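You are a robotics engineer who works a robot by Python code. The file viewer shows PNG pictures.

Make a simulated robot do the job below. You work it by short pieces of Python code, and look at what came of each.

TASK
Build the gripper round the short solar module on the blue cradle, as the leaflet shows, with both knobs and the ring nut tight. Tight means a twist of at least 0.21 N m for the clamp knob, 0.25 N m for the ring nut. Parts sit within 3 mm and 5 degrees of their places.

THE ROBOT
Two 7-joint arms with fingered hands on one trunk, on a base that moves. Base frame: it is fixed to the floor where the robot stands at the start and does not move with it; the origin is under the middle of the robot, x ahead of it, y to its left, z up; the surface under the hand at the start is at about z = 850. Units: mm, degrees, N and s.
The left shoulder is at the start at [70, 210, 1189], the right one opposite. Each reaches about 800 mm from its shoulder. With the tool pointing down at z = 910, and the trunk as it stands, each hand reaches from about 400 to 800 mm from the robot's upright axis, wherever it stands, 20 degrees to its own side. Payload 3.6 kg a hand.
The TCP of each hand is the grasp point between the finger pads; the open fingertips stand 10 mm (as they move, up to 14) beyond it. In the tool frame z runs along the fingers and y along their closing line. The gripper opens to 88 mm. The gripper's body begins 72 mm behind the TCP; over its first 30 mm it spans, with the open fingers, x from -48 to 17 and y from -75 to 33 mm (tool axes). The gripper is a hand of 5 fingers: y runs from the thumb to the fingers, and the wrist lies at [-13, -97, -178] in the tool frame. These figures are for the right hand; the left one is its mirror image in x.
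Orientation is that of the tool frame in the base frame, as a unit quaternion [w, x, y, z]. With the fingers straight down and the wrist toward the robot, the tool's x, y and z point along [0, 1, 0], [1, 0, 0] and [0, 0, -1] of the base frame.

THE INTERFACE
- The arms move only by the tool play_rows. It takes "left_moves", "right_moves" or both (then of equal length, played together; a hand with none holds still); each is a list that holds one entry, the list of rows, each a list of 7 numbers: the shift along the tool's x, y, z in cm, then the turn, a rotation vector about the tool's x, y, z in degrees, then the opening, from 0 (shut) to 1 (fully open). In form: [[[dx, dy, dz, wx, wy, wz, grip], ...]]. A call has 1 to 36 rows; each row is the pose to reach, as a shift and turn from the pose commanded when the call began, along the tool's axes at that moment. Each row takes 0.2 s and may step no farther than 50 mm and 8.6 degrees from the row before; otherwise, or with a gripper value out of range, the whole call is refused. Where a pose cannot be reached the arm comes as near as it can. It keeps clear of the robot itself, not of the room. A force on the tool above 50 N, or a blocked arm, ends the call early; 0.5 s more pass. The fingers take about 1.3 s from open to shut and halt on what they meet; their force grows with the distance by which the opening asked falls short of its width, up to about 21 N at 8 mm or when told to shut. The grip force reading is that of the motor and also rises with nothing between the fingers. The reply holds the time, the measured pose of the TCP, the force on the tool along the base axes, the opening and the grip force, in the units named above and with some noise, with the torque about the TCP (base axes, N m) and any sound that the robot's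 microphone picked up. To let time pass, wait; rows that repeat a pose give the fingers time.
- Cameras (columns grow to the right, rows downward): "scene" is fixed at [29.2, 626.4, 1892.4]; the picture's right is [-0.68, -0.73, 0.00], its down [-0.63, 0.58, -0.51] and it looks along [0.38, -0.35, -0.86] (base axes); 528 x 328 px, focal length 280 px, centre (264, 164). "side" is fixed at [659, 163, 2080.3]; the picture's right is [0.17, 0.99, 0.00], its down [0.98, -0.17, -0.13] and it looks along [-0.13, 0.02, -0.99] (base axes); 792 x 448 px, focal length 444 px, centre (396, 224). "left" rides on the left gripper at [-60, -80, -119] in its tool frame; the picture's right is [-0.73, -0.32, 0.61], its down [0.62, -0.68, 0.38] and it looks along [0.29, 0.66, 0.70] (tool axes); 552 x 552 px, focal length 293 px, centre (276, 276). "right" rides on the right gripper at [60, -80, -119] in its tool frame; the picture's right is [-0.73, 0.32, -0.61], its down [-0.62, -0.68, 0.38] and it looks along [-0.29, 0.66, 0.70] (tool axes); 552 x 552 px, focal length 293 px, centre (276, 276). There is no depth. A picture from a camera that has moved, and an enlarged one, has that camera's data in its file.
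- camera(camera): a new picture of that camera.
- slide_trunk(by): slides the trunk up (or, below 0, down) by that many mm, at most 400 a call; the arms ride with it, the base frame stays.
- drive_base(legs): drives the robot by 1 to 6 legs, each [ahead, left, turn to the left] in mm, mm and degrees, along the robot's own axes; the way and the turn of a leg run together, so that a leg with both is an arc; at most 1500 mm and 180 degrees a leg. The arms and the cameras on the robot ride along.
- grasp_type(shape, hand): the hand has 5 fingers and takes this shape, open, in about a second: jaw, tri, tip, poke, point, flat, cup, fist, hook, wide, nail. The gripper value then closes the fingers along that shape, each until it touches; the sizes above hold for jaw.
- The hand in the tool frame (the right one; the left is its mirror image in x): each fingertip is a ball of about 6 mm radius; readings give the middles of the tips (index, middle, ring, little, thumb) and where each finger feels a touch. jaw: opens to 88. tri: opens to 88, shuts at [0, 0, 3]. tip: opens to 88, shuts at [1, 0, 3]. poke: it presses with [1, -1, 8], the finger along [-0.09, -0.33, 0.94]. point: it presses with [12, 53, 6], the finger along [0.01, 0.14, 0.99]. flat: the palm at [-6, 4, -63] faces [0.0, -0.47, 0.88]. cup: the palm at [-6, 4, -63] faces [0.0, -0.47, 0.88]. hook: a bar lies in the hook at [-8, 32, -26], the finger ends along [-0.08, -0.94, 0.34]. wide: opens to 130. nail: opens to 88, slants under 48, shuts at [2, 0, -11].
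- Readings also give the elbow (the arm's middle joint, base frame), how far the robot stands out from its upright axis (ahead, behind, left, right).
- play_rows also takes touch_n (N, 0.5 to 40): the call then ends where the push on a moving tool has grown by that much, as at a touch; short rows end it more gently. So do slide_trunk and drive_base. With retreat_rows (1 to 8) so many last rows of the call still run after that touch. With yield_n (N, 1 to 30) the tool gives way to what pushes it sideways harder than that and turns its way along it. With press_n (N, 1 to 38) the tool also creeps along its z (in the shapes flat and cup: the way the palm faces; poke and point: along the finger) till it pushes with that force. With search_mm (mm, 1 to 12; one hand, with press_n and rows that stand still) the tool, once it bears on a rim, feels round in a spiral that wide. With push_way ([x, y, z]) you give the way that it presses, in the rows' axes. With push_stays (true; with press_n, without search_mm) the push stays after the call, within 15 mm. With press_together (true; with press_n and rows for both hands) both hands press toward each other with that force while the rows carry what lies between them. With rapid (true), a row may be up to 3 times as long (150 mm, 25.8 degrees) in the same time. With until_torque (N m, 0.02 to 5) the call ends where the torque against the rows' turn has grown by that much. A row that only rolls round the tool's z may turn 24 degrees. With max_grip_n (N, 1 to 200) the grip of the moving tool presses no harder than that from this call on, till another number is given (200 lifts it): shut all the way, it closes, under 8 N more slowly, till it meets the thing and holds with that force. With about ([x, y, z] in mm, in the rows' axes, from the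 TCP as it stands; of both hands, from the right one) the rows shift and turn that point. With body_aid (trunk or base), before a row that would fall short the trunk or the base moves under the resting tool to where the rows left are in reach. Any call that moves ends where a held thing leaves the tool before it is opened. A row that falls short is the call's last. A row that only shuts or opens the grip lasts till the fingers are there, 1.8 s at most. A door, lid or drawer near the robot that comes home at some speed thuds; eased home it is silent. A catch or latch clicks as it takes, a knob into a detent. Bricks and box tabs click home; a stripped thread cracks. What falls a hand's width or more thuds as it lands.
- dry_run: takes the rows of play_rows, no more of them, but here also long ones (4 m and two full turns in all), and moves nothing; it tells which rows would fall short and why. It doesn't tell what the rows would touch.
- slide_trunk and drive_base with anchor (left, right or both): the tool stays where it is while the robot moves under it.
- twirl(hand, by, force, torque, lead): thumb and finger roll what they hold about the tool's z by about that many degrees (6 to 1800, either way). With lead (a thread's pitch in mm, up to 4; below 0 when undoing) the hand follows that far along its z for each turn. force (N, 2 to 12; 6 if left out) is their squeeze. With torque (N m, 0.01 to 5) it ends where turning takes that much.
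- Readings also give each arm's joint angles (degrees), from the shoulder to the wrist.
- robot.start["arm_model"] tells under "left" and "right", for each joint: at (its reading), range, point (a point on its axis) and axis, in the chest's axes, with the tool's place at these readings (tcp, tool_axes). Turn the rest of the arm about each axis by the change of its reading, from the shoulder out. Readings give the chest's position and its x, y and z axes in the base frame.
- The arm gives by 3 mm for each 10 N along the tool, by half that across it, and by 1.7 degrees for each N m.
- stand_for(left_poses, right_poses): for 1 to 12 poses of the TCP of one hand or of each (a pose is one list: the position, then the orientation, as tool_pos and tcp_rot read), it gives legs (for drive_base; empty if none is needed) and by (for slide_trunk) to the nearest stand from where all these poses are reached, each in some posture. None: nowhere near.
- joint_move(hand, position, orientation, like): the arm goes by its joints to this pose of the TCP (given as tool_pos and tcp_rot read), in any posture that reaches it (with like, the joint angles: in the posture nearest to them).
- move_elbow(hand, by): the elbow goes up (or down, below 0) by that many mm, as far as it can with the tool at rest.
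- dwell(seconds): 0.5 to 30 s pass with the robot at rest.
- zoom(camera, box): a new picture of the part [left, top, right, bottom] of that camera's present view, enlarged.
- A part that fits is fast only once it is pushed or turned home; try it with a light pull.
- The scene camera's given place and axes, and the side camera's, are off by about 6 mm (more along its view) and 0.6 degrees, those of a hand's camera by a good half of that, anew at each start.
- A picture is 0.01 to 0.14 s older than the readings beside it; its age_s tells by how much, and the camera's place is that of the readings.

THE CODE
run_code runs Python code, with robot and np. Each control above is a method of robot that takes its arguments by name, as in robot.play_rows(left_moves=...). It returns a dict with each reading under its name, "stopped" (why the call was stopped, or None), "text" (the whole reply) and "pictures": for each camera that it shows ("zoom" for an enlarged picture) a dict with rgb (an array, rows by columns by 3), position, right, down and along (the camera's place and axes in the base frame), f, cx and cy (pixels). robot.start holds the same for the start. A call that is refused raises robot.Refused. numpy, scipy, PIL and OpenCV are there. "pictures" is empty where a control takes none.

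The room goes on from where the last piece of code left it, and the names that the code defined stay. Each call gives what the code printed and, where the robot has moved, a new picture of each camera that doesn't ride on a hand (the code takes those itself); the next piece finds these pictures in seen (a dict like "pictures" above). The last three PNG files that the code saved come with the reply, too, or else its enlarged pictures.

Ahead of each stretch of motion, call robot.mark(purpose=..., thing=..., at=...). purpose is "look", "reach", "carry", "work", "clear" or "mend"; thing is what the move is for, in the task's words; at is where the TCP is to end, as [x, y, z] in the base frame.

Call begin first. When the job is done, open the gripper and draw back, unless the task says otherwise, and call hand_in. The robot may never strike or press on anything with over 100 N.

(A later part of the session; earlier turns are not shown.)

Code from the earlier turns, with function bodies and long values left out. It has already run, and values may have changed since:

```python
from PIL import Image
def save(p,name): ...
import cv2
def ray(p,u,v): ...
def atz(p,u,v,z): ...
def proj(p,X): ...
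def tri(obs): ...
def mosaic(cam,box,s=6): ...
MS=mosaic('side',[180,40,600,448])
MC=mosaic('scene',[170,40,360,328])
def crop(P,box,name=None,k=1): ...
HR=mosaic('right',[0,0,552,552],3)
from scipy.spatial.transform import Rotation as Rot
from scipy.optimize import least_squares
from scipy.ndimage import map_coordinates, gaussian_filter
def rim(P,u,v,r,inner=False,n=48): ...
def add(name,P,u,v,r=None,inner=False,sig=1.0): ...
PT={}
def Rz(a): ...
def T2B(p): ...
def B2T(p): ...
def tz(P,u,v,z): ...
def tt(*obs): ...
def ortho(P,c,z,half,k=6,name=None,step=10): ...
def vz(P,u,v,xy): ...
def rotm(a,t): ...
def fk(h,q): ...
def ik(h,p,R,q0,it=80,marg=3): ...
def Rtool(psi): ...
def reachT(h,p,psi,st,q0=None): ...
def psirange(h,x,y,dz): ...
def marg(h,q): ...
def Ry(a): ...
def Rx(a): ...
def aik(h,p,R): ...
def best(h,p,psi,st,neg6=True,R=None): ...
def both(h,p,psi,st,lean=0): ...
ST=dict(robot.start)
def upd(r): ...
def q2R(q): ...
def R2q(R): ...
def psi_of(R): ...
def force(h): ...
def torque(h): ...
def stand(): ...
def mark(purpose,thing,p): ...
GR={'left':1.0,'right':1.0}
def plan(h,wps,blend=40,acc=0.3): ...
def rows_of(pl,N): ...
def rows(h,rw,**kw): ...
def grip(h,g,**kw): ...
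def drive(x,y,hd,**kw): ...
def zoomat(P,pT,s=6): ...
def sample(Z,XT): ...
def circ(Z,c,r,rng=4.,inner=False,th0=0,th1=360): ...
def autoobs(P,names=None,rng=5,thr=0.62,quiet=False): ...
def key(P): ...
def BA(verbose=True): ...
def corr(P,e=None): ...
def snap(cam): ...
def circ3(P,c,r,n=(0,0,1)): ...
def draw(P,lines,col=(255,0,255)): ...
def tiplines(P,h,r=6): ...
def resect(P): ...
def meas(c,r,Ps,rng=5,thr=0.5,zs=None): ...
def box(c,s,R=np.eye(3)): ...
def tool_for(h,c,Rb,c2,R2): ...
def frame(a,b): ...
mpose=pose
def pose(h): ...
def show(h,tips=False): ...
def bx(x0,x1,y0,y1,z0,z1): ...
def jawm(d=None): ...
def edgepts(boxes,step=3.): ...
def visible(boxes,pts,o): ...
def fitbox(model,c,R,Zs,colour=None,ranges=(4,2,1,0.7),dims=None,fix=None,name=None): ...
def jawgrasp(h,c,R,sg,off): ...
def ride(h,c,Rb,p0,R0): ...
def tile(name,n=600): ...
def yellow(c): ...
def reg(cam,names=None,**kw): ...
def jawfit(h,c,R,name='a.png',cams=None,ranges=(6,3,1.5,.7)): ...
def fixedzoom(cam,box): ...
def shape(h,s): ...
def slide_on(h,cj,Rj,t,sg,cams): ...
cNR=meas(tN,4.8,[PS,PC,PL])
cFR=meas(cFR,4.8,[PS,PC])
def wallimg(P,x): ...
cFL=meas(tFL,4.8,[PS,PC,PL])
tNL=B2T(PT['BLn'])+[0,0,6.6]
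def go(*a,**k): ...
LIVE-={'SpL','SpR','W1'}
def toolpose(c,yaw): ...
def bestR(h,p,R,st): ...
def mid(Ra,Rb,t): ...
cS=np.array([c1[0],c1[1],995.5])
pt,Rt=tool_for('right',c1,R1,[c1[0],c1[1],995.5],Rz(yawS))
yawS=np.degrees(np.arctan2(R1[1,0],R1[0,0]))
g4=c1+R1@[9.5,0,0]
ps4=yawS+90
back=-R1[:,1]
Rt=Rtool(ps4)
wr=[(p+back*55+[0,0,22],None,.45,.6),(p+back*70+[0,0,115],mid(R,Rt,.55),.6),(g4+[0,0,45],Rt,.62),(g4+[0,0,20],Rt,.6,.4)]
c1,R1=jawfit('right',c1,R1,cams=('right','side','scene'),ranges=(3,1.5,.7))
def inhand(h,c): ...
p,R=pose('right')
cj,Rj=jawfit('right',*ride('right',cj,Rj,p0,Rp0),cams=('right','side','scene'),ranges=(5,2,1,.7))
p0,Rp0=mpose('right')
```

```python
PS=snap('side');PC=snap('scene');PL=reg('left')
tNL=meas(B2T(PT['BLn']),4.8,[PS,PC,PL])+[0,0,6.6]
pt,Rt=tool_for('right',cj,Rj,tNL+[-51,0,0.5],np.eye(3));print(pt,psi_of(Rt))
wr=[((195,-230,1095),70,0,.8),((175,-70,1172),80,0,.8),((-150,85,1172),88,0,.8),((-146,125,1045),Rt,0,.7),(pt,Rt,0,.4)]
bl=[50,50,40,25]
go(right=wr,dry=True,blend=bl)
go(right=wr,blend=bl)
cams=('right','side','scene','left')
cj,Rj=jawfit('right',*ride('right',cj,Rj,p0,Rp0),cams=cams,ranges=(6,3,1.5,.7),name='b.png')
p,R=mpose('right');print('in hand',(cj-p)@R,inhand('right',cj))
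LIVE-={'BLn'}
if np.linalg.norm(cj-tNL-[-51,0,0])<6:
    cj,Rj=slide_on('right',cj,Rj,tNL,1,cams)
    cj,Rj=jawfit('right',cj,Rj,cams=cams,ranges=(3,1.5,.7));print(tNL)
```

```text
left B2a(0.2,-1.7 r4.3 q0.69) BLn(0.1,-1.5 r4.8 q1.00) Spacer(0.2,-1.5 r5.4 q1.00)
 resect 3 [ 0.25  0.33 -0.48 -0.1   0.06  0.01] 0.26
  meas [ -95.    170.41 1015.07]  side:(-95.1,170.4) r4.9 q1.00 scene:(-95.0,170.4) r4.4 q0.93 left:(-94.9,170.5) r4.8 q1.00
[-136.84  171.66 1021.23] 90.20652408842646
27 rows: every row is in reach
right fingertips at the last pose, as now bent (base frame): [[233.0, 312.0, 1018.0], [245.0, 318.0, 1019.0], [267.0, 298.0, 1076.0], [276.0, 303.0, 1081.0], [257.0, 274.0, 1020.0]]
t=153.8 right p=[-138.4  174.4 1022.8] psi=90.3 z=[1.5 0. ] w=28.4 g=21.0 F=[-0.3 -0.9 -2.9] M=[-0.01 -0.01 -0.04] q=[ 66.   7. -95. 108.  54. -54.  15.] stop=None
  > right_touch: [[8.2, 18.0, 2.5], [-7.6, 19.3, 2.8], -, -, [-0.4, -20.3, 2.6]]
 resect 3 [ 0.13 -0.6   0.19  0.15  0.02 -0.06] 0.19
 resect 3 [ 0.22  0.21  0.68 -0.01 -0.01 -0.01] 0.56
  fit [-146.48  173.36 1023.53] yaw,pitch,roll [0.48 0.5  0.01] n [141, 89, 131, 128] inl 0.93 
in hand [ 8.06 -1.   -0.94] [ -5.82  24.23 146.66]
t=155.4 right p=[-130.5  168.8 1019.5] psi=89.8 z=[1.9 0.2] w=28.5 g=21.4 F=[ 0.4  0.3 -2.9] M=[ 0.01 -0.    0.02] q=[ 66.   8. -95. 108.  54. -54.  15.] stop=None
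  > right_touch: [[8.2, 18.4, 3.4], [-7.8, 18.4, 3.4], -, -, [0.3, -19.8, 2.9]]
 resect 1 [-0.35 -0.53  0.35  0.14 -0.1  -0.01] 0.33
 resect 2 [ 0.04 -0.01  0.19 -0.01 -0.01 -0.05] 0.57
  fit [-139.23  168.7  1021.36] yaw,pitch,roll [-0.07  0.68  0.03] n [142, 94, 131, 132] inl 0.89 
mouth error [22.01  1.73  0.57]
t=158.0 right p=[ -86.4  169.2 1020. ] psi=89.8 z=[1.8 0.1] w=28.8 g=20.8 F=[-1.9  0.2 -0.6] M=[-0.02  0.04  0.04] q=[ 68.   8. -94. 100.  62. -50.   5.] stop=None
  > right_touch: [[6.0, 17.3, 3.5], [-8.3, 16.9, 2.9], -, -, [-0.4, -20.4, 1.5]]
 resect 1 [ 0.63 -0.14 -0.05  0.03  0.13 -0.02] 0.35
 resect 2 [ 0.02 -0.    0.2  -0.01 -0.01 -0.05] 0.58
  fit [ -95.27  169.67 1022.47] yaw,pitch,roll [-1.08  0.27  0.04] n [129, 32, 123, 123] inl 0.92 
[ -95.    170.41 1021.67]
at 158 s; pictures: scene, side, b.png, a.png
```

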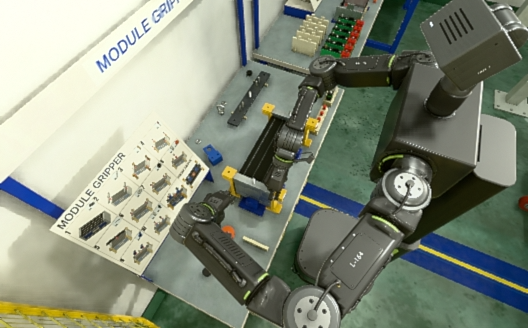

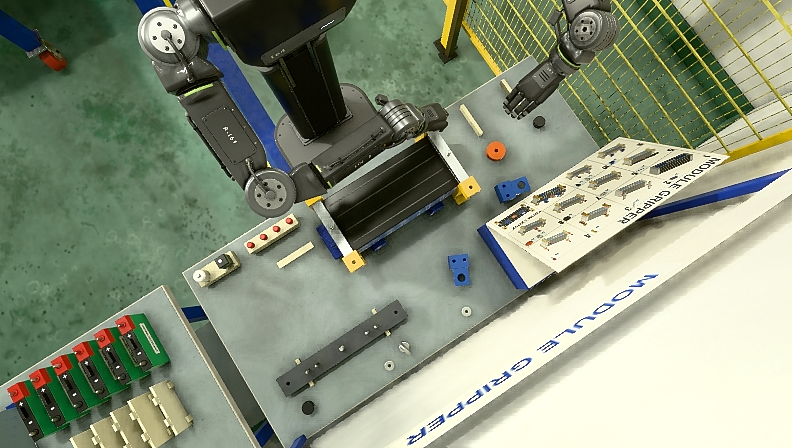

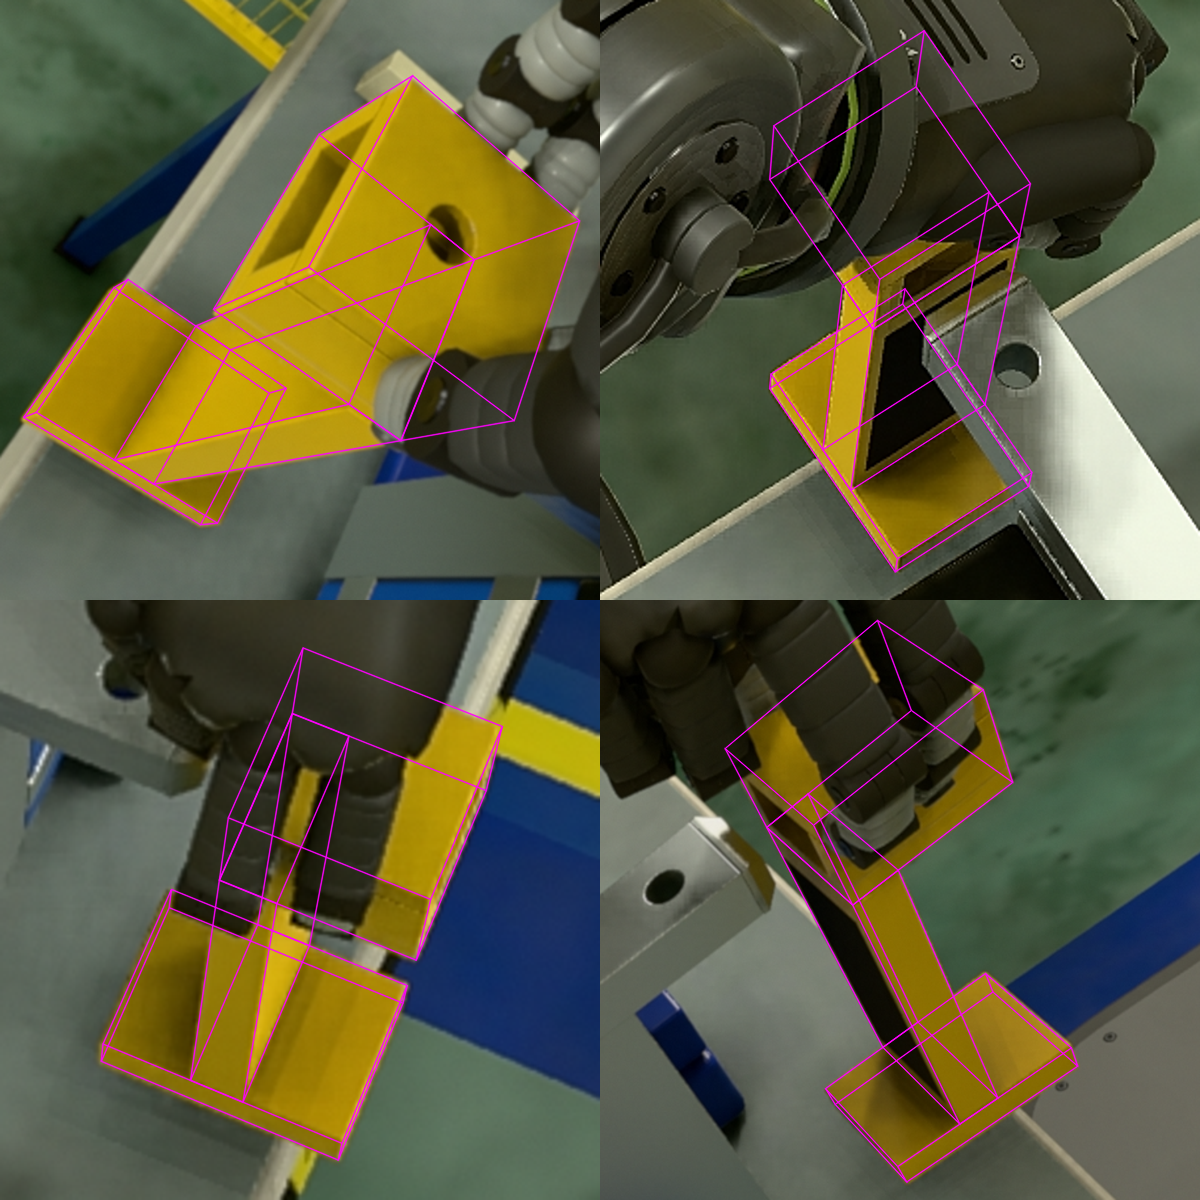

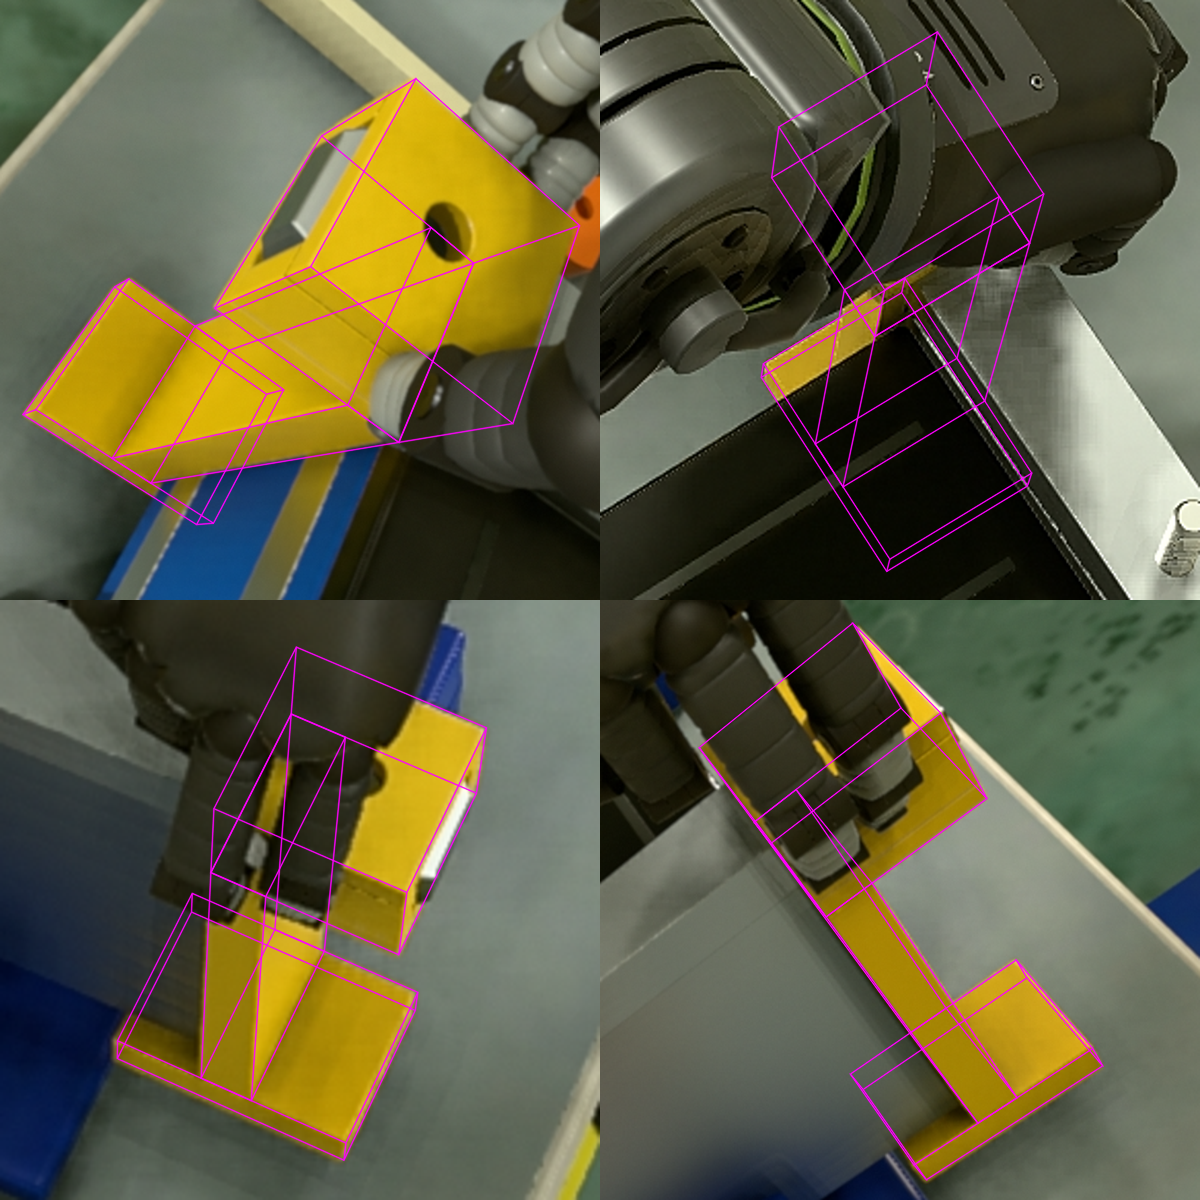

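```python
def tool_for(h,c,Rb,c2,R2,k=0.7):
    p,R=pose(h);p=p+k*(mpose(h)[0]-p);D=R2@Rb.T;return np.array(c2)+D@(p-c),D@R
def fitrev(prof,c,ax,Zs,colour=None,ranges=(4,2,1,.6),name=None,tilt=0.05,dims=None,rims=(),zfix=0.02):
    """prof(d): list of (r0,z0,r1,z1) cone pieces along ax; rims: indices (piece,end) of circles to match"""
    c=np.array(c,float);ax=np.array(ax,float);d=np.array(dims if dims is not None else [],float)
    ims=[gaussian_filter(np.asarray(Z['rgb']).astype(float),(1,1,0)) for Z in Zs];Cs=[corr(Z) for Z in Zs]
    def pts(c,ax,d,o):
        v=o-c;v=v-ax*(v@ax);D=np.linalg.norm(v);v/=D;w=np.cross(ax,v);P=[];T=[];pr=prof(d) if callable(prof) else prof
        for r0,z0,r1,z1 in pr:
            for s in(-1,1):
                for t in np.linspace(.1,.9,8):
                    r=r0+t*(r1-r0);e=s*w*np.sqrt(1-(r/D)**2)+v*r/D;P.append(c+ax*(z0+t*(z1-z0))+e*r);T.append(ax*(z1-z0)+e*(r1-r0))
        for i,en,a0,a1 in rims:
            r,z=pr[i][2*en:2*en+2]
            for a in np.radians(np.linspace(a0,a1,int((a1-a0)/12))):
                P.append(c+ax*z+r*(v*np.cos(a)+w*np.sin(a)));T.append(-v*np.sin(a)+w*np.cos(a))
        T=np.array(T);return np.array(P),T/np.linalg.norm(T,axis=1)[:,None]
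    for rg in ranges:
        M=[]
        for Z,im,C in zip(Zs,ims,Cs):
            o=B2T(C['position']);W,tg=pts(c,ax,d,o);uv=proj(C,T2B(W));t=proj(C,T2B(W+tg*.2))-uv;t/=np.linalg.norm(t,axis=1)[:,None];n=t[:,::-1]*[1,-1]
            k=Z['f']/np.linalg.norm(o-c);s=np.arange(-rg*k-3,rg*k+3,0.25);q=uv[:,None]+n[:,None]*s[None,:,None]-.5
            col=np.mean([np.stack([map_coordinates(im[...,j],[q[...,1]+a*t[:,None,1],q[...,0]+a*t[:,None,0]],order=1,mode='nearest') for j in range(3)],-1) for a in(-1.5,0,1.5)],0)
            g=np.linalg.norm(np.sqrt(col[:,12:]+4)-np.sqrt(col[:,:-12]+4),axis=-1);sm=s[6:-6]
            if colour: g=g*(colour(col[:,12:])|colour(col[:,:-12]))
            j=(np.minimum(g,2.5+.1*g)*np.exp(-.5*(sm/(rg*k))**2)).argmax(1);gm=g[np.arange(len(j)),j]
            ok=(gm>0.4)&(j>0)&(j<len(sm)-1)&(uv>3).all(1)&(uv[:,0]<im.shape[1]-3)&(uv[:,1]<im.shape[0]-3)
            M.append((C,o,ok,(uv+n*sm[j][:,None])[ok],n[ok],k))
        def nax(x): a=Rot.from_rotvec([x[3],x[4],0],degrees=True).apply(ax);return a
        def fun(x): return np.concatenate([((proj(C,T2B(pts(c+x[:3],nax(x),d+x[5:],o)[0][ok]))-m)*n).sum(1)/k for C,o,ok,m,n,k in M]+[x[:2]*.02,[x[2]*zfix],x[3:5]*tilt,x[5:]*.05])
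        s=least_squares(fun,np.zeros(5+len(d)),loss='cauchy',f_scale=max(rg/4,.2));ax=nax(s.x);c=c+s.x[:3];d=d+s.x[5:]
    print('  rev',c,'tilt',np.degrees(ax[:2]),'n',[int(m[2].sum()) for m in M],'inl',(abs(s.fun)<.4).mean().round(2),d if len(d) else '')
    if name:
        pr=prof(d) if callable(prof) else prof;ln=[circ3(None,c+ax*z,r,ax) for q in pr for r,z in(q[:2],q[2:])];out=[]
        for Z in Zs:
            uv=np.concatenate([proj(corr(Z),T2B(l)) for l in ln]);lo=uv.min(0);hi=uv.max(0);m=int((hi-lo).max()*1.7);ce=(lo+hi)/2;b=(int(ce[0]-m/2),int(ce[1]-m/2))
            out.append(cv2.resize(draw(crop(Z,(*b,b[0]+m,b[1]+m),None,450/m),ln)['rgb'],(450,450)))
        Image.fromarray(np.hstack(out)).save(name)
    return (c,ax,d) if len(d) else (c,ax)
def red(c): return (c[...,0]>1.8*c[...,1]+8)&(c[...,0]>1.8*c[...,2])
def pinp(d): return [(d[0],-d[1],d[0],-d[2]),(d[0],-d[1],d[3],0)]
PINS=[]
for i in range(4):
    c=np.array([-97,-258-40*i,908.])
    o=fitrev(pinp,c,[0,0,1],[MS,MC]+([HR] if i>1 else []),red,(3,1.5,.8),name='a.png' if i==2 else None,tilt=9,dims=[8,2,20,6.5],rims=[(1,1,0,360),(0,1,-80,80)]);PINS.append(o)
```

```text
rev [ -97.76 -258.06  908.35] tilt [-0.01 -0.02] n [75, 75] inl 0.95 [ 8.12  2.42 20.3   6.31]
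  rev [ -97.79 -298.14  908.36] tilt [-0.01 -0.03] n [75, 75] inl 0.94 [ 8.16  2.44 20.23  6.31]
  rev [ -97.45 -338.45  908.01] tilt [ 1.11 -0.53] n [75, 75, 69] inl 0.92 [ 8.24  3.31 19.96  6.87]
  rev [ -97.9  -379.17  907.54] tilt [ 0.   -2.61] n [75, 75, 75] inl 0.91 [ 8.02  1.54 20.18  6.94]
at 158 s; pictures: a.png
```

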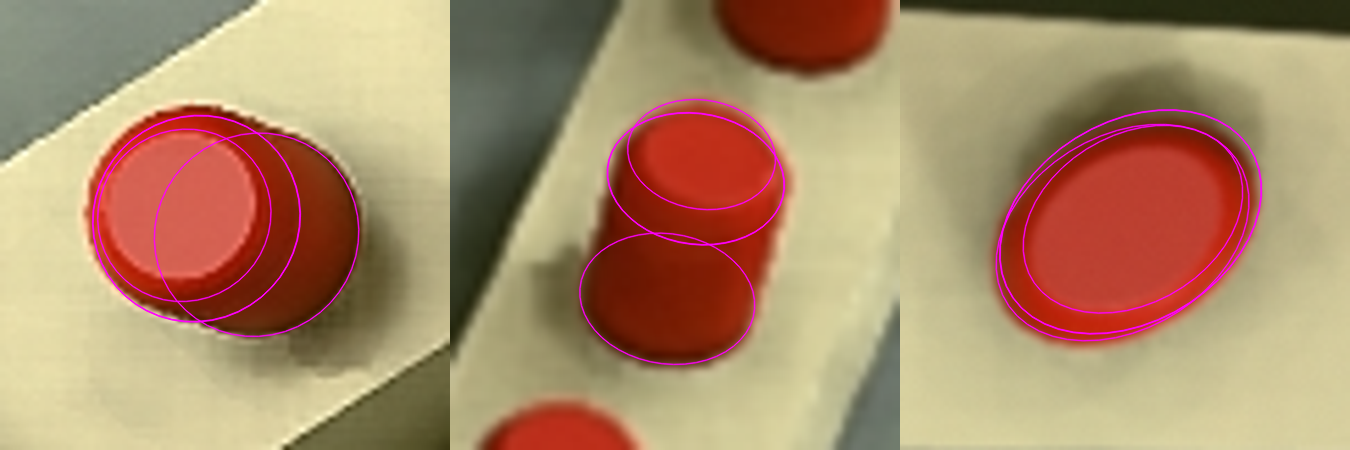

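```python
PINC=[np.array([-97.8,-258.1-40.1*i,908.3]) for i in range(4)]
p,R=pose('right')
mark('clear','jaw',p+[0,0,45])
grip('right',.6)
gpn=PINC[0]-[0,0,6.5]
mark('reach','pin',gpn)
wr=[(p+[0,0,55],None,.6,.7),((-105,-265,1075),50,.4),(gpn+[0,0,35],45,.37),(gpn,45,.36,.25)]
go(right=wr,dry=True,blend=[25,30,15])
go(right=wr,blend=[25,30,15])
p,R=mpose('right');print((PINC[0]-p)@R,ST['right_fingertips'])
PS=snap('side');PC=snap('scene');PL=reg('left')
HOLE={}
for n,c in(('NR',cNR),('FR',cFR),('NL',tNL),('FL',cFL)):
    HOLE[n]=meas(c,4.7,[PS,PC,PL],rng=3,thr=.7)
PR=snap('right');save(draw(crop(zoomat(PR,p,3),(0,0,552,552),None,1),tiplines(PR,'right')),'a.png')
```

```text
t=159.7 right p=[ -86.1  169.1 1020.1] psi=89.8 z=[1.9 0.2] w=54.0 g=0.0 F=[ 0.5 -0.1  0.1] M=[-0.04  0.01  0.01] q=[ 68.   8. -94. 100.  62. -50.   5.] stop=None
  tips [[6.7, 32.1, 3.3], [-8.1, 31.7, 4.1], [-21.1, -6.2, -46.8], [-30.3, -8.6, -52.9], [0.5, -31.9, 3.2]]
  > right_mean force: [-0.49, -0.13, 0.03]
19 rows: every row is in reach
right fingertips at the last pose, as now bent (base frame): [[456.0, -52.0, 898.0], [470.0, -58.0, 898.0], [468.0, -98.0, 949.0], [475.0, -103.0, 955.0], [438.0, -115.0, 899.0]]
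t=164.4 right p=[ -98.7 -258.   902.3] psi=44.8 z=[0.1 0.1] w=32.6 g=0.0 F=[ 0.9 -1.4  0.2] M=[-0.03 -0.04  0.01] q=[ 46.  77. -98. 117.  32. -16.  27.] stop=None
[-0.68  0.59 -6.  ] [[7.5, 21.1, 3.4], [-7.8, 22.1, 2.0], [-21.7, -5.8, -45.7], [-31.2, -6.7, -51.8], [0.5, -22.5, 1.5]]
left B2a(-1.3,-0.1 r4.5 q0.62) Spacer(-1.2,-0.1 r5.4 q1.00)
 resect 2 [-0.34  0.23  0.03 -0.05 -0.07  0.03] 0.15
  meas [ -95.63 -166.88 1022.65]  side:(-95.9,-166.9) r4.7 q0.86 scene:(-95.5,-167.5) r4.2 q0.75 left:(-95.7,-166.2) r4.5 q0.69
  meas [  99.94 -165.22 1022.47]  side:(99.8,-165.3) r4.7 q1.00 scene:(100.2,-165.4) r4.3 q0.78 left:(99.7,-165.0) r4.4 q0.68
  meas [ -95.23  169.75 1022.03]  side:(-95.3,169.8) r4.7 q1.00 scene:(-95.0,169.6) r4.5 q1.00 left:(-95.4,170.0) r4.7 q1.00
  meas [ 101.24  170.04 1022.36]  side:(101.2,170.0) r4.7 q1.00 scene:(101.3,170.1) r4.4 q0.97 left:(98.0,168.6) r4.4 q0.43
at 164 s; pictures: scene, side, a.png
```

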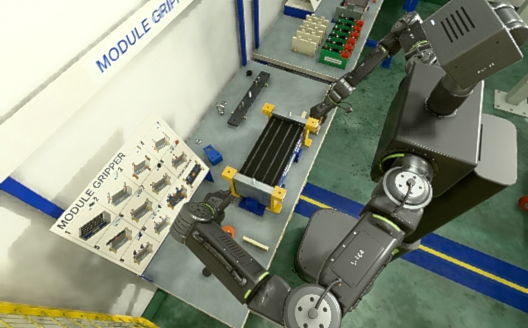

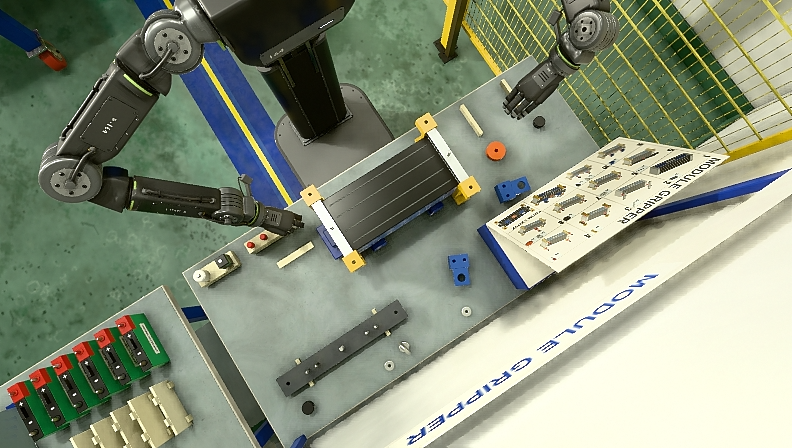

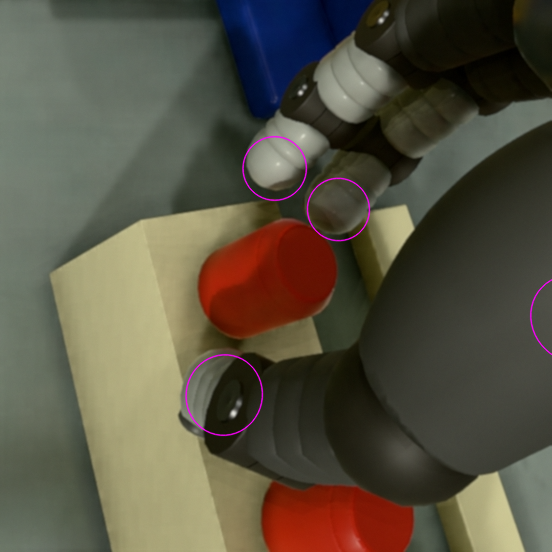

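```python
grip('right',0,max_grip_n=10)
assert 6<ST['right_width']<20
p,R=pose('right')
H=HOLE['NR'];H[2]=1022.3
mark('carry','pin',H+[0,0,14])
wr=[(p+[0,0,45],None,0,.5),(p+[0,5,192],None,0),(H+[0,0,70],None,0),(H+[0,0,60],None,0,.3)]
go(right=wr,blend=[10,40,8])
p,R=mpose('right')
PR=reg('right',quiet=True);PS=snap('side');PC=snap('scene');PL=reg('left',quiet=True)
Zs=[zoomat(PR,p-[0,0,20],3),zoomat(PC,p-[0,0,20],6),zoomat(PL,p-[0,0,20],6)]
def pin2(d): return [(8.2,-2.4,8.2,-20.3),(8.2,-2.4,6.3,0),(d[0],-20.3,d[0],-d[1]),(d[0],-d[1],d[2],-d[3])]
o=fitrev(pin2,p+[0,0,6],[0,0,1],Zs,None,(4,2,1,.6),name='a.png',dims=[4,48,1.5,54],rims=[(0,1,-80,80),(3,1,-70,70)])
```

```text
t=166.3 right p=[ -98.6 -258.   902.4] psi=44.8 z=[0.1 0.1] w=9.5 g=7.6 F=[-0.2 -0.2  0.2] M=[-0.   -0.01  0.  ] q=[ 46.  77. -98. 117.  32. -16.  27.] stop=None
  tips [[7.5, 8.8, 3.7], [-6.9, 11.0, 4.1], [-21.4, -6.2, -49.8], [-30.3, -6.5, -55.0], [0.5, -12.9, 1.7]]
  > right_mean force: [0.17, 0.4, 0.25]
  > right_touch: [[4.7, 4.7, 3.6], [-5.6, 6.5, 3.4], -, -, [-0.9, -9.0, 2.0]]
t=168.7 right p=[ -92.9 -189.7 1090.4] psi=44.8 z=[0.1 0.1] w=10.2 g=7.3 F=[ 0.5 -1.  -0.8] M=[0.01 0.02 0.  ] q=[ 66.  82. -84. 144.  58. -47.  25.] stop=None
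  > right_touch: [[3.7, 6.0, 2.3], [-6.1, 7.2, 2.9], -, -, [-0.2, -8.2, 1.9]]
  > right hand out of reach, approached as far as the arm can: row 9 (row 9: joint 4 at its end (1 is at the shoulder); short by 20.0 mm and 0.0 degrees)
 resect 3 [ 0.25 -0.14 -0.07  0.04  0.08  0.02] 0.14
 resect 1 [ 0.31  0.57 -0.34 -0.13  0.08  0.02] 0.32
  rev [ -92.38 -188.28 1095.78] tilt [0.52 1.92] n [76, 88, 81] inl 0.92 [ 4.1  51.42  1.12 56.56]
at 169 s; pictures: scene, side, a.png
```

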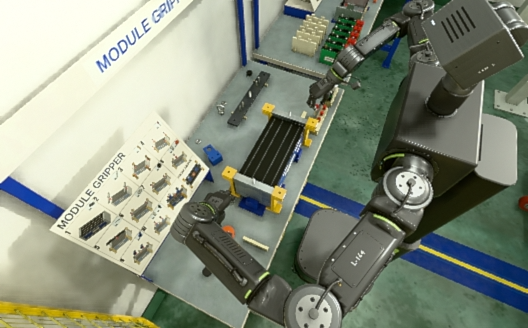

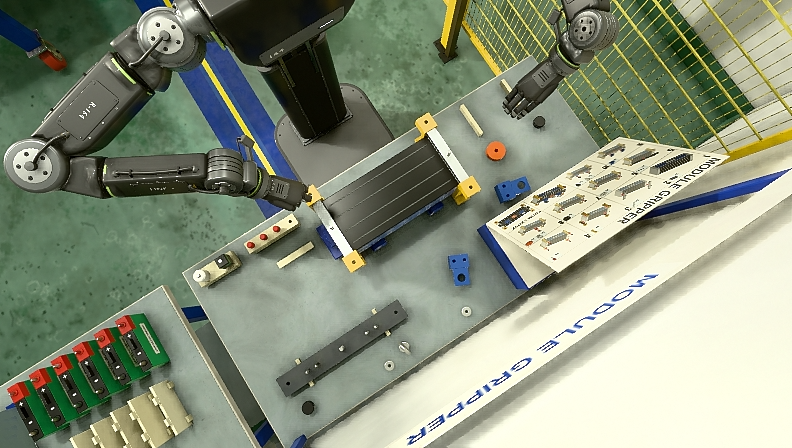

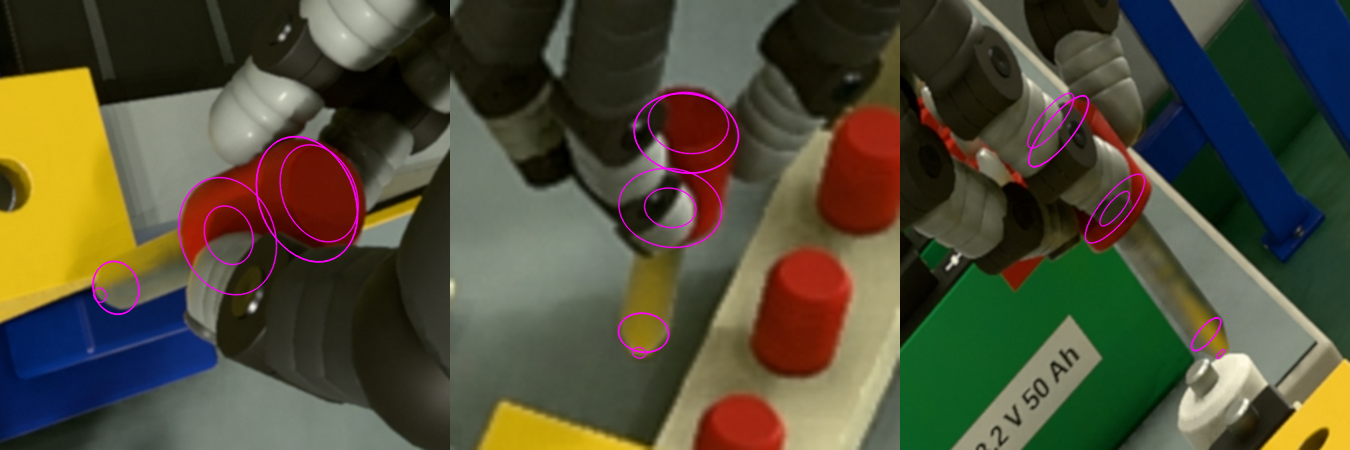

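```python
def go(left=None,right=None,dry=False,blend=40,nmin=1,chk=True,**kw):
    pl={h:plan(h,w,blend) for h,w in (('left',left),('right',right)) if w}
    N=max(nmin,int(np.ceil(max(p[0][-1] for p in pl.values()))))
    if N>36: raise Exception(f'{N} rows')
    a={h+'_moves':[rows_of(p,N)] for h,p in pl.items()}
    if dry or chk:
        tx=robot.dry_run(**a)['text'].split('\n')[0];ok=tx.startswith('every row')
        if dry: print(N,'rows:',tx);return ok
        if not ok: raise Exception('DRY '+tx)
    r=upd(robot.play_rows(**a,**kw))
    for h in pl: GR[h]=a[h+'_moves'][0][-1][6];show(h)
    if r['stopped'] and not(('touch_n' in k_(kw)) and 'left the tool' not in r['stopped']): raise Exception('STOP '+r['stopped'])
    return r
def k_(kw): return ['touch_n'] if any(x in kw for x in('touch_n','until_torque','press_n')) else []
PIN=[(8.2,-2.4,8.2,-20.3),(8.2,-2.4,6.3,0),(4.1,-20.3,4.1,-51.2),(4.1,-51.2,1.2,-56.5)]
def axR(ax): return Rot.align_vectors([ax],[[0,0,1]])[0].as_matrix()
def pinfit(c,ax,name='a.png'):
    Ps=[reg('right',quiet=True),snap('scene'),reg('left',quiet=True),snap('side')]
    Zs=[z for z in(zoomat(P,c-[0,0,28],3 if P['cam']=='right' else 6) for P in Ps[:3]) if z is not None]
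    return fitrev(PIN,c,ax,Zs,None,(4,2,1,.6),name=name,rims=[(0,1,-80,80),(3,1,-70,70)])
def ridax(h,c,ax,p0,R0):
    c2,R2=ride(h,c,axR(ax),p0,R0);return c2,R2[:,2]
cp,ap=o[:2];p0,Rp0=mpose('right')
pt,Rt=tool_for('right',cp,axR(ap),H+[0,0,63],Rz(35),k=1)
go(right=[(pt,Rt,0,.7)])
cp,ap=pinfit(*ridax('right',cp,ap,p0,Rp0));print('tip',cp-56.5*ap,H)
```

```text
t=170.8 right p=[ -95.2 -166.9 1078.9] psi=79.9 z=[-0.8  1.7] w=10.2 g=6.5 F=[-0.2  0.5 -0.4] M=[ 0.    0.03 -0.02] q=[ 75.  76. -92. 132.  96. -46. -31.] stop=None
  > right_touch: [[4.5, 5.9, 2.9], [-6.4, 7.3, 3.0], -, -, [-1.2, -8.1, 2.0]]
 resect 1 [-0.04 -0.21  0.09  0.07 -0.02 -0.02] 0.14
 resect 2 [ 0.42  0.48 -0.32 -0.13  0.09 -0.03] 0.3
  rev [ -93.62 -166.27 1084.41] tilt [0.82 0.89] n [75, 88, 76] inl 0.84 
tip [ -94.43 -167.15 1027.93] [ -95.63 -166.88 1022.3 ]
at 171 s; pictures: scene, side, a.png
```

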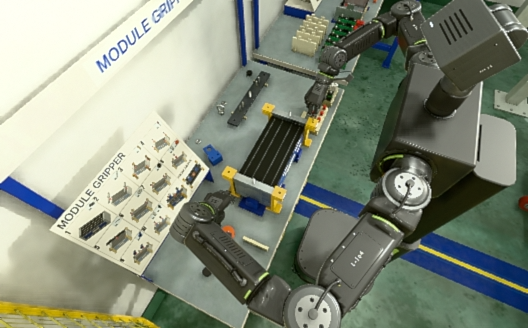

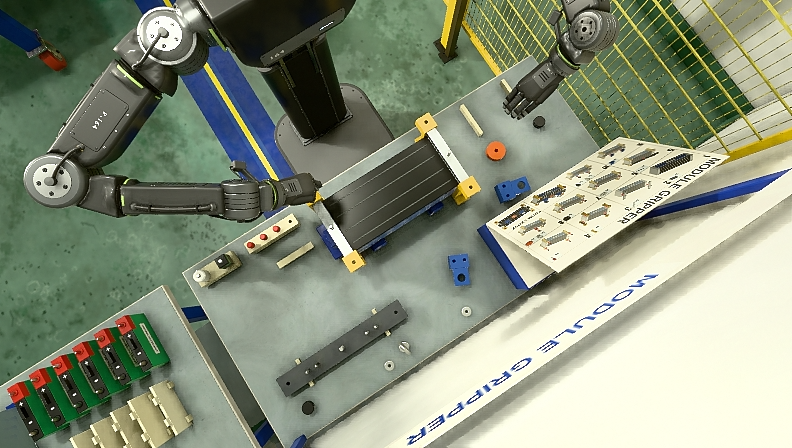

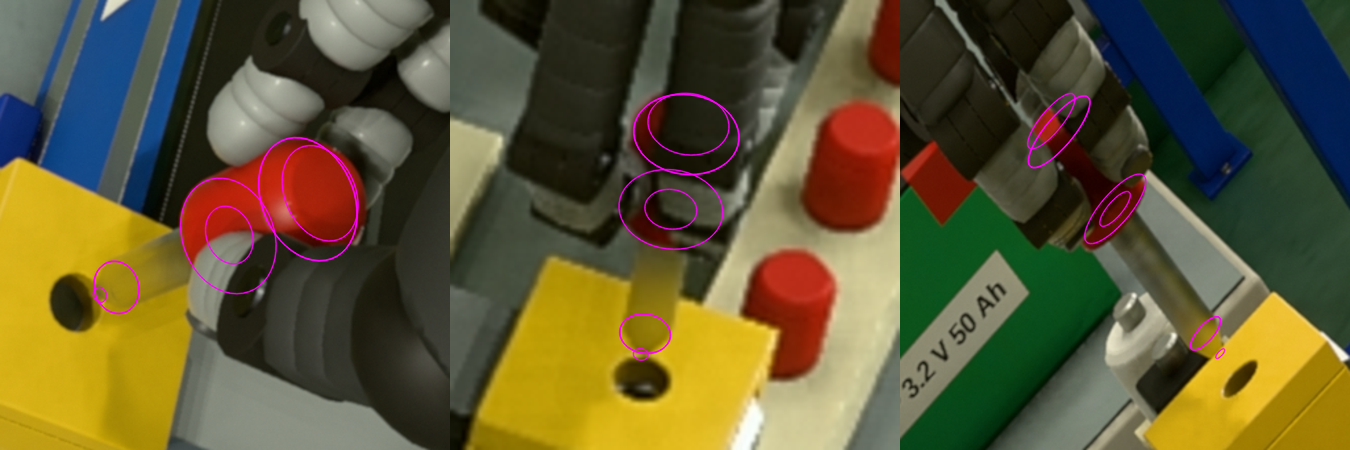

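```python
def pin_in(cp,ap,H):
    pt,Rt=tool_for('right',cp,axR(ap),H+[0,0,20.3],np.eye(3),k=.3)
    mark('work','pin',pt);p0,Rp0=mpose('right');dz=cp[2]-H[2]-20.3
    go(right=[(pt+[0,0,dz-4],Rt,0,.1),(pt+[0,0,-1.8],Rt,0,.11)],blend=2,touch_n=5)
    c,a=ridax('right',cp,ap,p0,Rp0);Zs=[zoomat(reg('right',quiet=True),c-[0,0,10],3),zoomat(snap('scene'),c,6),zoomat(reg('left',quiet=True),c,6)]
    c,a=fitrev(PIN[:2],c,[0,0,1],[z for z in Zs if z is not None],red,(3,1.5,.7),name='a.png',tilt=1,rims=[(0,1,-80,80),(0,0,100,260)])
    print('seat error',c-H-[0,0,20.3]);return c-H-[0,0,20.3]
e=pin_in(cp,ap,H)
```

```text
t=173.2 right p=[ -98.6 -167.8 1036.6] psi=79.9 z=[0.1 2.7] w=10.3 g=8.0 F=[ 0.2 -0.5  1.7] M=[ 0.01 -0.01  0.04] q=[ 69.  74. -94. 130.  91. -39. -34.] stop=None
  > right_touch: [[4.0, 5.6, 2.6], [-6.1, 8.3, 3.1], -, -, [-0.8, -8.4, 1.9]]
 resect 1 [ 0.43  0.45 -0.33 -0.11  0.11  0.  ] 0.31
  rev [ -95.22 -165.41 1042.59] tilt [-0.15  0.15] n [39, 19, 16] inl 0.9 
seat error [ 0.41  1.47 -0.01]
at 173 s; pictures: scene, side, a.png
```

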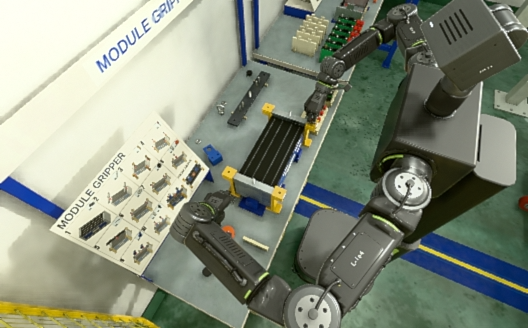

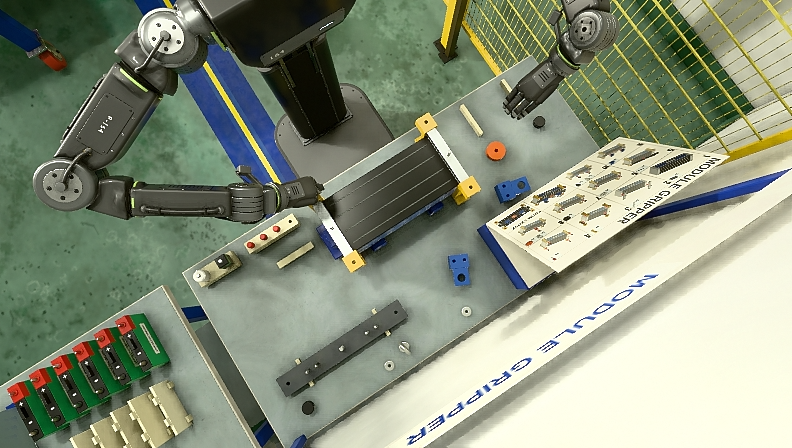

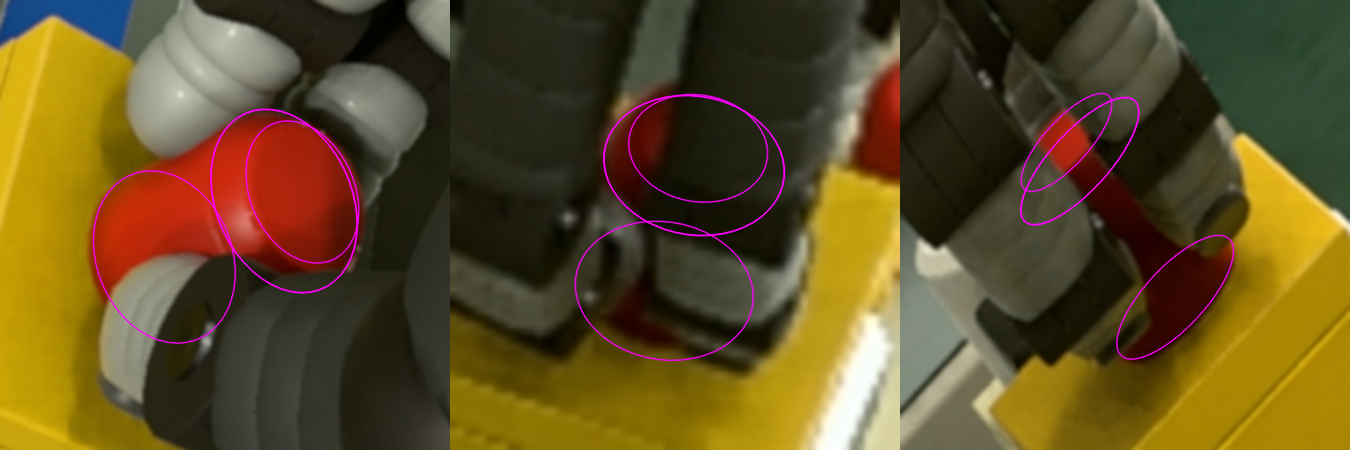

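```python
def fetch_pin(i,via):
    p,R=pose('right')
    mark('clear','pin',p+[0,0,30]);grip('right',.34)
    g=PINC[i]-[0,0,6.5];mark('reach','pin',g)
    go(right=[(p+[0,0,36],None,.36,.6)]+via+[(g+[0,0,35],55,.37),(g,55,.36,.25)],blend=[15]+[50]*len(via)+[15])
    e=(PINC[i]-mpose('right')[0])@mpose('right')[1];print(' pin in hand',e);assert np.linalg.norm(e[:2])<4
    grip('right',0);assert 6<ST['right_width']<20
def carry_pin(n,via,psi):
    H=HOLE[n].copy();H[2]=1022.3;p,R=pose('right');mark('carry','pin',H+[0,0,14])
    off=Rtool(psi)@[0,0.3,0]
    go(right=[(p+[0,0,48],None,0,.5)]+via+[(H+off+[0,0,74],psi,0),(H+off+[0,0,58],psi,0,.3)],blend=[10]+[50]*len(via)+[10])
    cp,ap=pinfit(mpose('right')[0]+[0,0,5.5],[0,0,1],name='b.png');tip=cp-56.5*ap;print('tip',tip,H)
    assert np.linalg.norm((tip-H)[:2])<5 and 2<tip[2]-H[2]<12 and np.degrees(np.linalg.norm(ap[:2]))<6
    return pin_in(cp,ap,H)
fetch_pin(1,[((-98,-285,1065),65,.36)])
e=carry_pin('FR',[((-20,-270,1095),55,0)],55)
```

```text
t=174.9 right p=[ -97.5 -168.2 1036. ] psi=79.9 z=[0.1 2.7] w=31.4 g=0.0 F=[ 0.  -0.7 -0.5] M=[-0.01  0.03 -0.04] q=[ 68.  74. -95. 130.  91. -39. -34.] stop=None
  tips [[7.4, 21.7, 2.5], [-7.9, 20.9, 3.5], [-21.0, -4.7, -47.5], [-30.6, -7.4, -51.9], [0.1, -22.2, 1.8]]
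  > right_mean force: [0.14, 0.03, 0.57]
t=177.6 right p=[ -97.7 -298.8  902.1] psi=55.0 z=[-0.4  0.2] w=32.5 g=0.1 F=[-0.9  0.5 -0.4] M=[-0.02  0.01  0.  ] q=[  52.   79. -103.  109.   97.  -13.  -45.] stop=None
 pin in hand [ 0.48  0.45 -6.2 ]
t=179.2 right p=[ -97.9 -299.   902. ] psi=55.0 z=[-0.4  0.2] w=12.0 g=6.4 F=[-0.1  0.9 -0.1] M=[-0.01  0.01 -0.06] q=[  53.   79. -103.  109.   97.  -13.  -45.] stop=None
  tips [[7.7, 9.9, 3.0], [-6.7, 9.2, 2.7], [-21.6, -4.4, -49.1], [-29.8, -7.2, -52.7], [1.4, -12.8, 1.3]]
  > right_mean force: [0.16, 0.12, 0.19]
  > right_touch: [[5.0, 7.8, 3.0], [-4.8, 6.5, 3.3], -, -, [1.2, -9.8, 2.3]]
t=182.3 right p=[ 101.5 -165.4 1079.5] psi=55.1 z=[-0.4  0.2] w=9.6 g=9.9 F=[-1.6  0.6 -1.5] M=[-0.01  0.01 -0.03] q=[ 78.  53. -88.  97.  90. -47. -14.] stop=None
  > right_touch: [[4.5, 6.4, 2.9], [-5.2, 6.1, 4.1], -, -, [-0.3, -8.8, 1.7]]
 resect 5 [ 0.06 -0.24 -0.16  0.07 -0.    0.01] 0.23
 resect 2 [ 0.46  0.49 -0.35 -0.14  0.1  -0.03] 0.3
  rev [ 101.08 -163.15 1085.85] tilt [1.68 1.53] n [81, 87, 88] inl 0.87 
tip [  99.42 -164.67 1029.4 ] [  99.94 -165.22 1022.3 ]
t=185.6 right p=[  98.9 -165.8 1036.5] psi=55.1 z=[1.3 1.5] w=9.7 g=9.8 F=[-1.   0.2  0.3] M=[0.03 0.03 0.02] q=[ 72.  53. -89.  96.  88. -40. -17.] stop=stopped in row 11 (right hand): the force on the tool changed by as much as was asked; the commanded pose now lies on the row's line, as far along as the tool got
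  > right_touch: [[4.6, 7.4, 2.9], [-4.9, 7.1, 4.2], -, -, [-0.2, -7.6, 1.9]]
  > stopped in row 11 (right hand): the force on the tool changed by as much as was asked; the commanded pose now lies on the row's line, as far along as the tool got
 resect 6 [-0.23 -0.17  0.29 -0.04 -0.01 -0.  ] 0.25
 resect 2 [ 0.45  0.47 -0.33 -0.14  0.09 -0.04] 0.39
  rev [  99.79 -164.35 1042.52] tilt [-0.43  3.56] n [45, 39, 35] inl 0.9 
seat error [-0.14  0.87 -0.08]
at 186 s; pictures: scene, side, b.png, a.png
```

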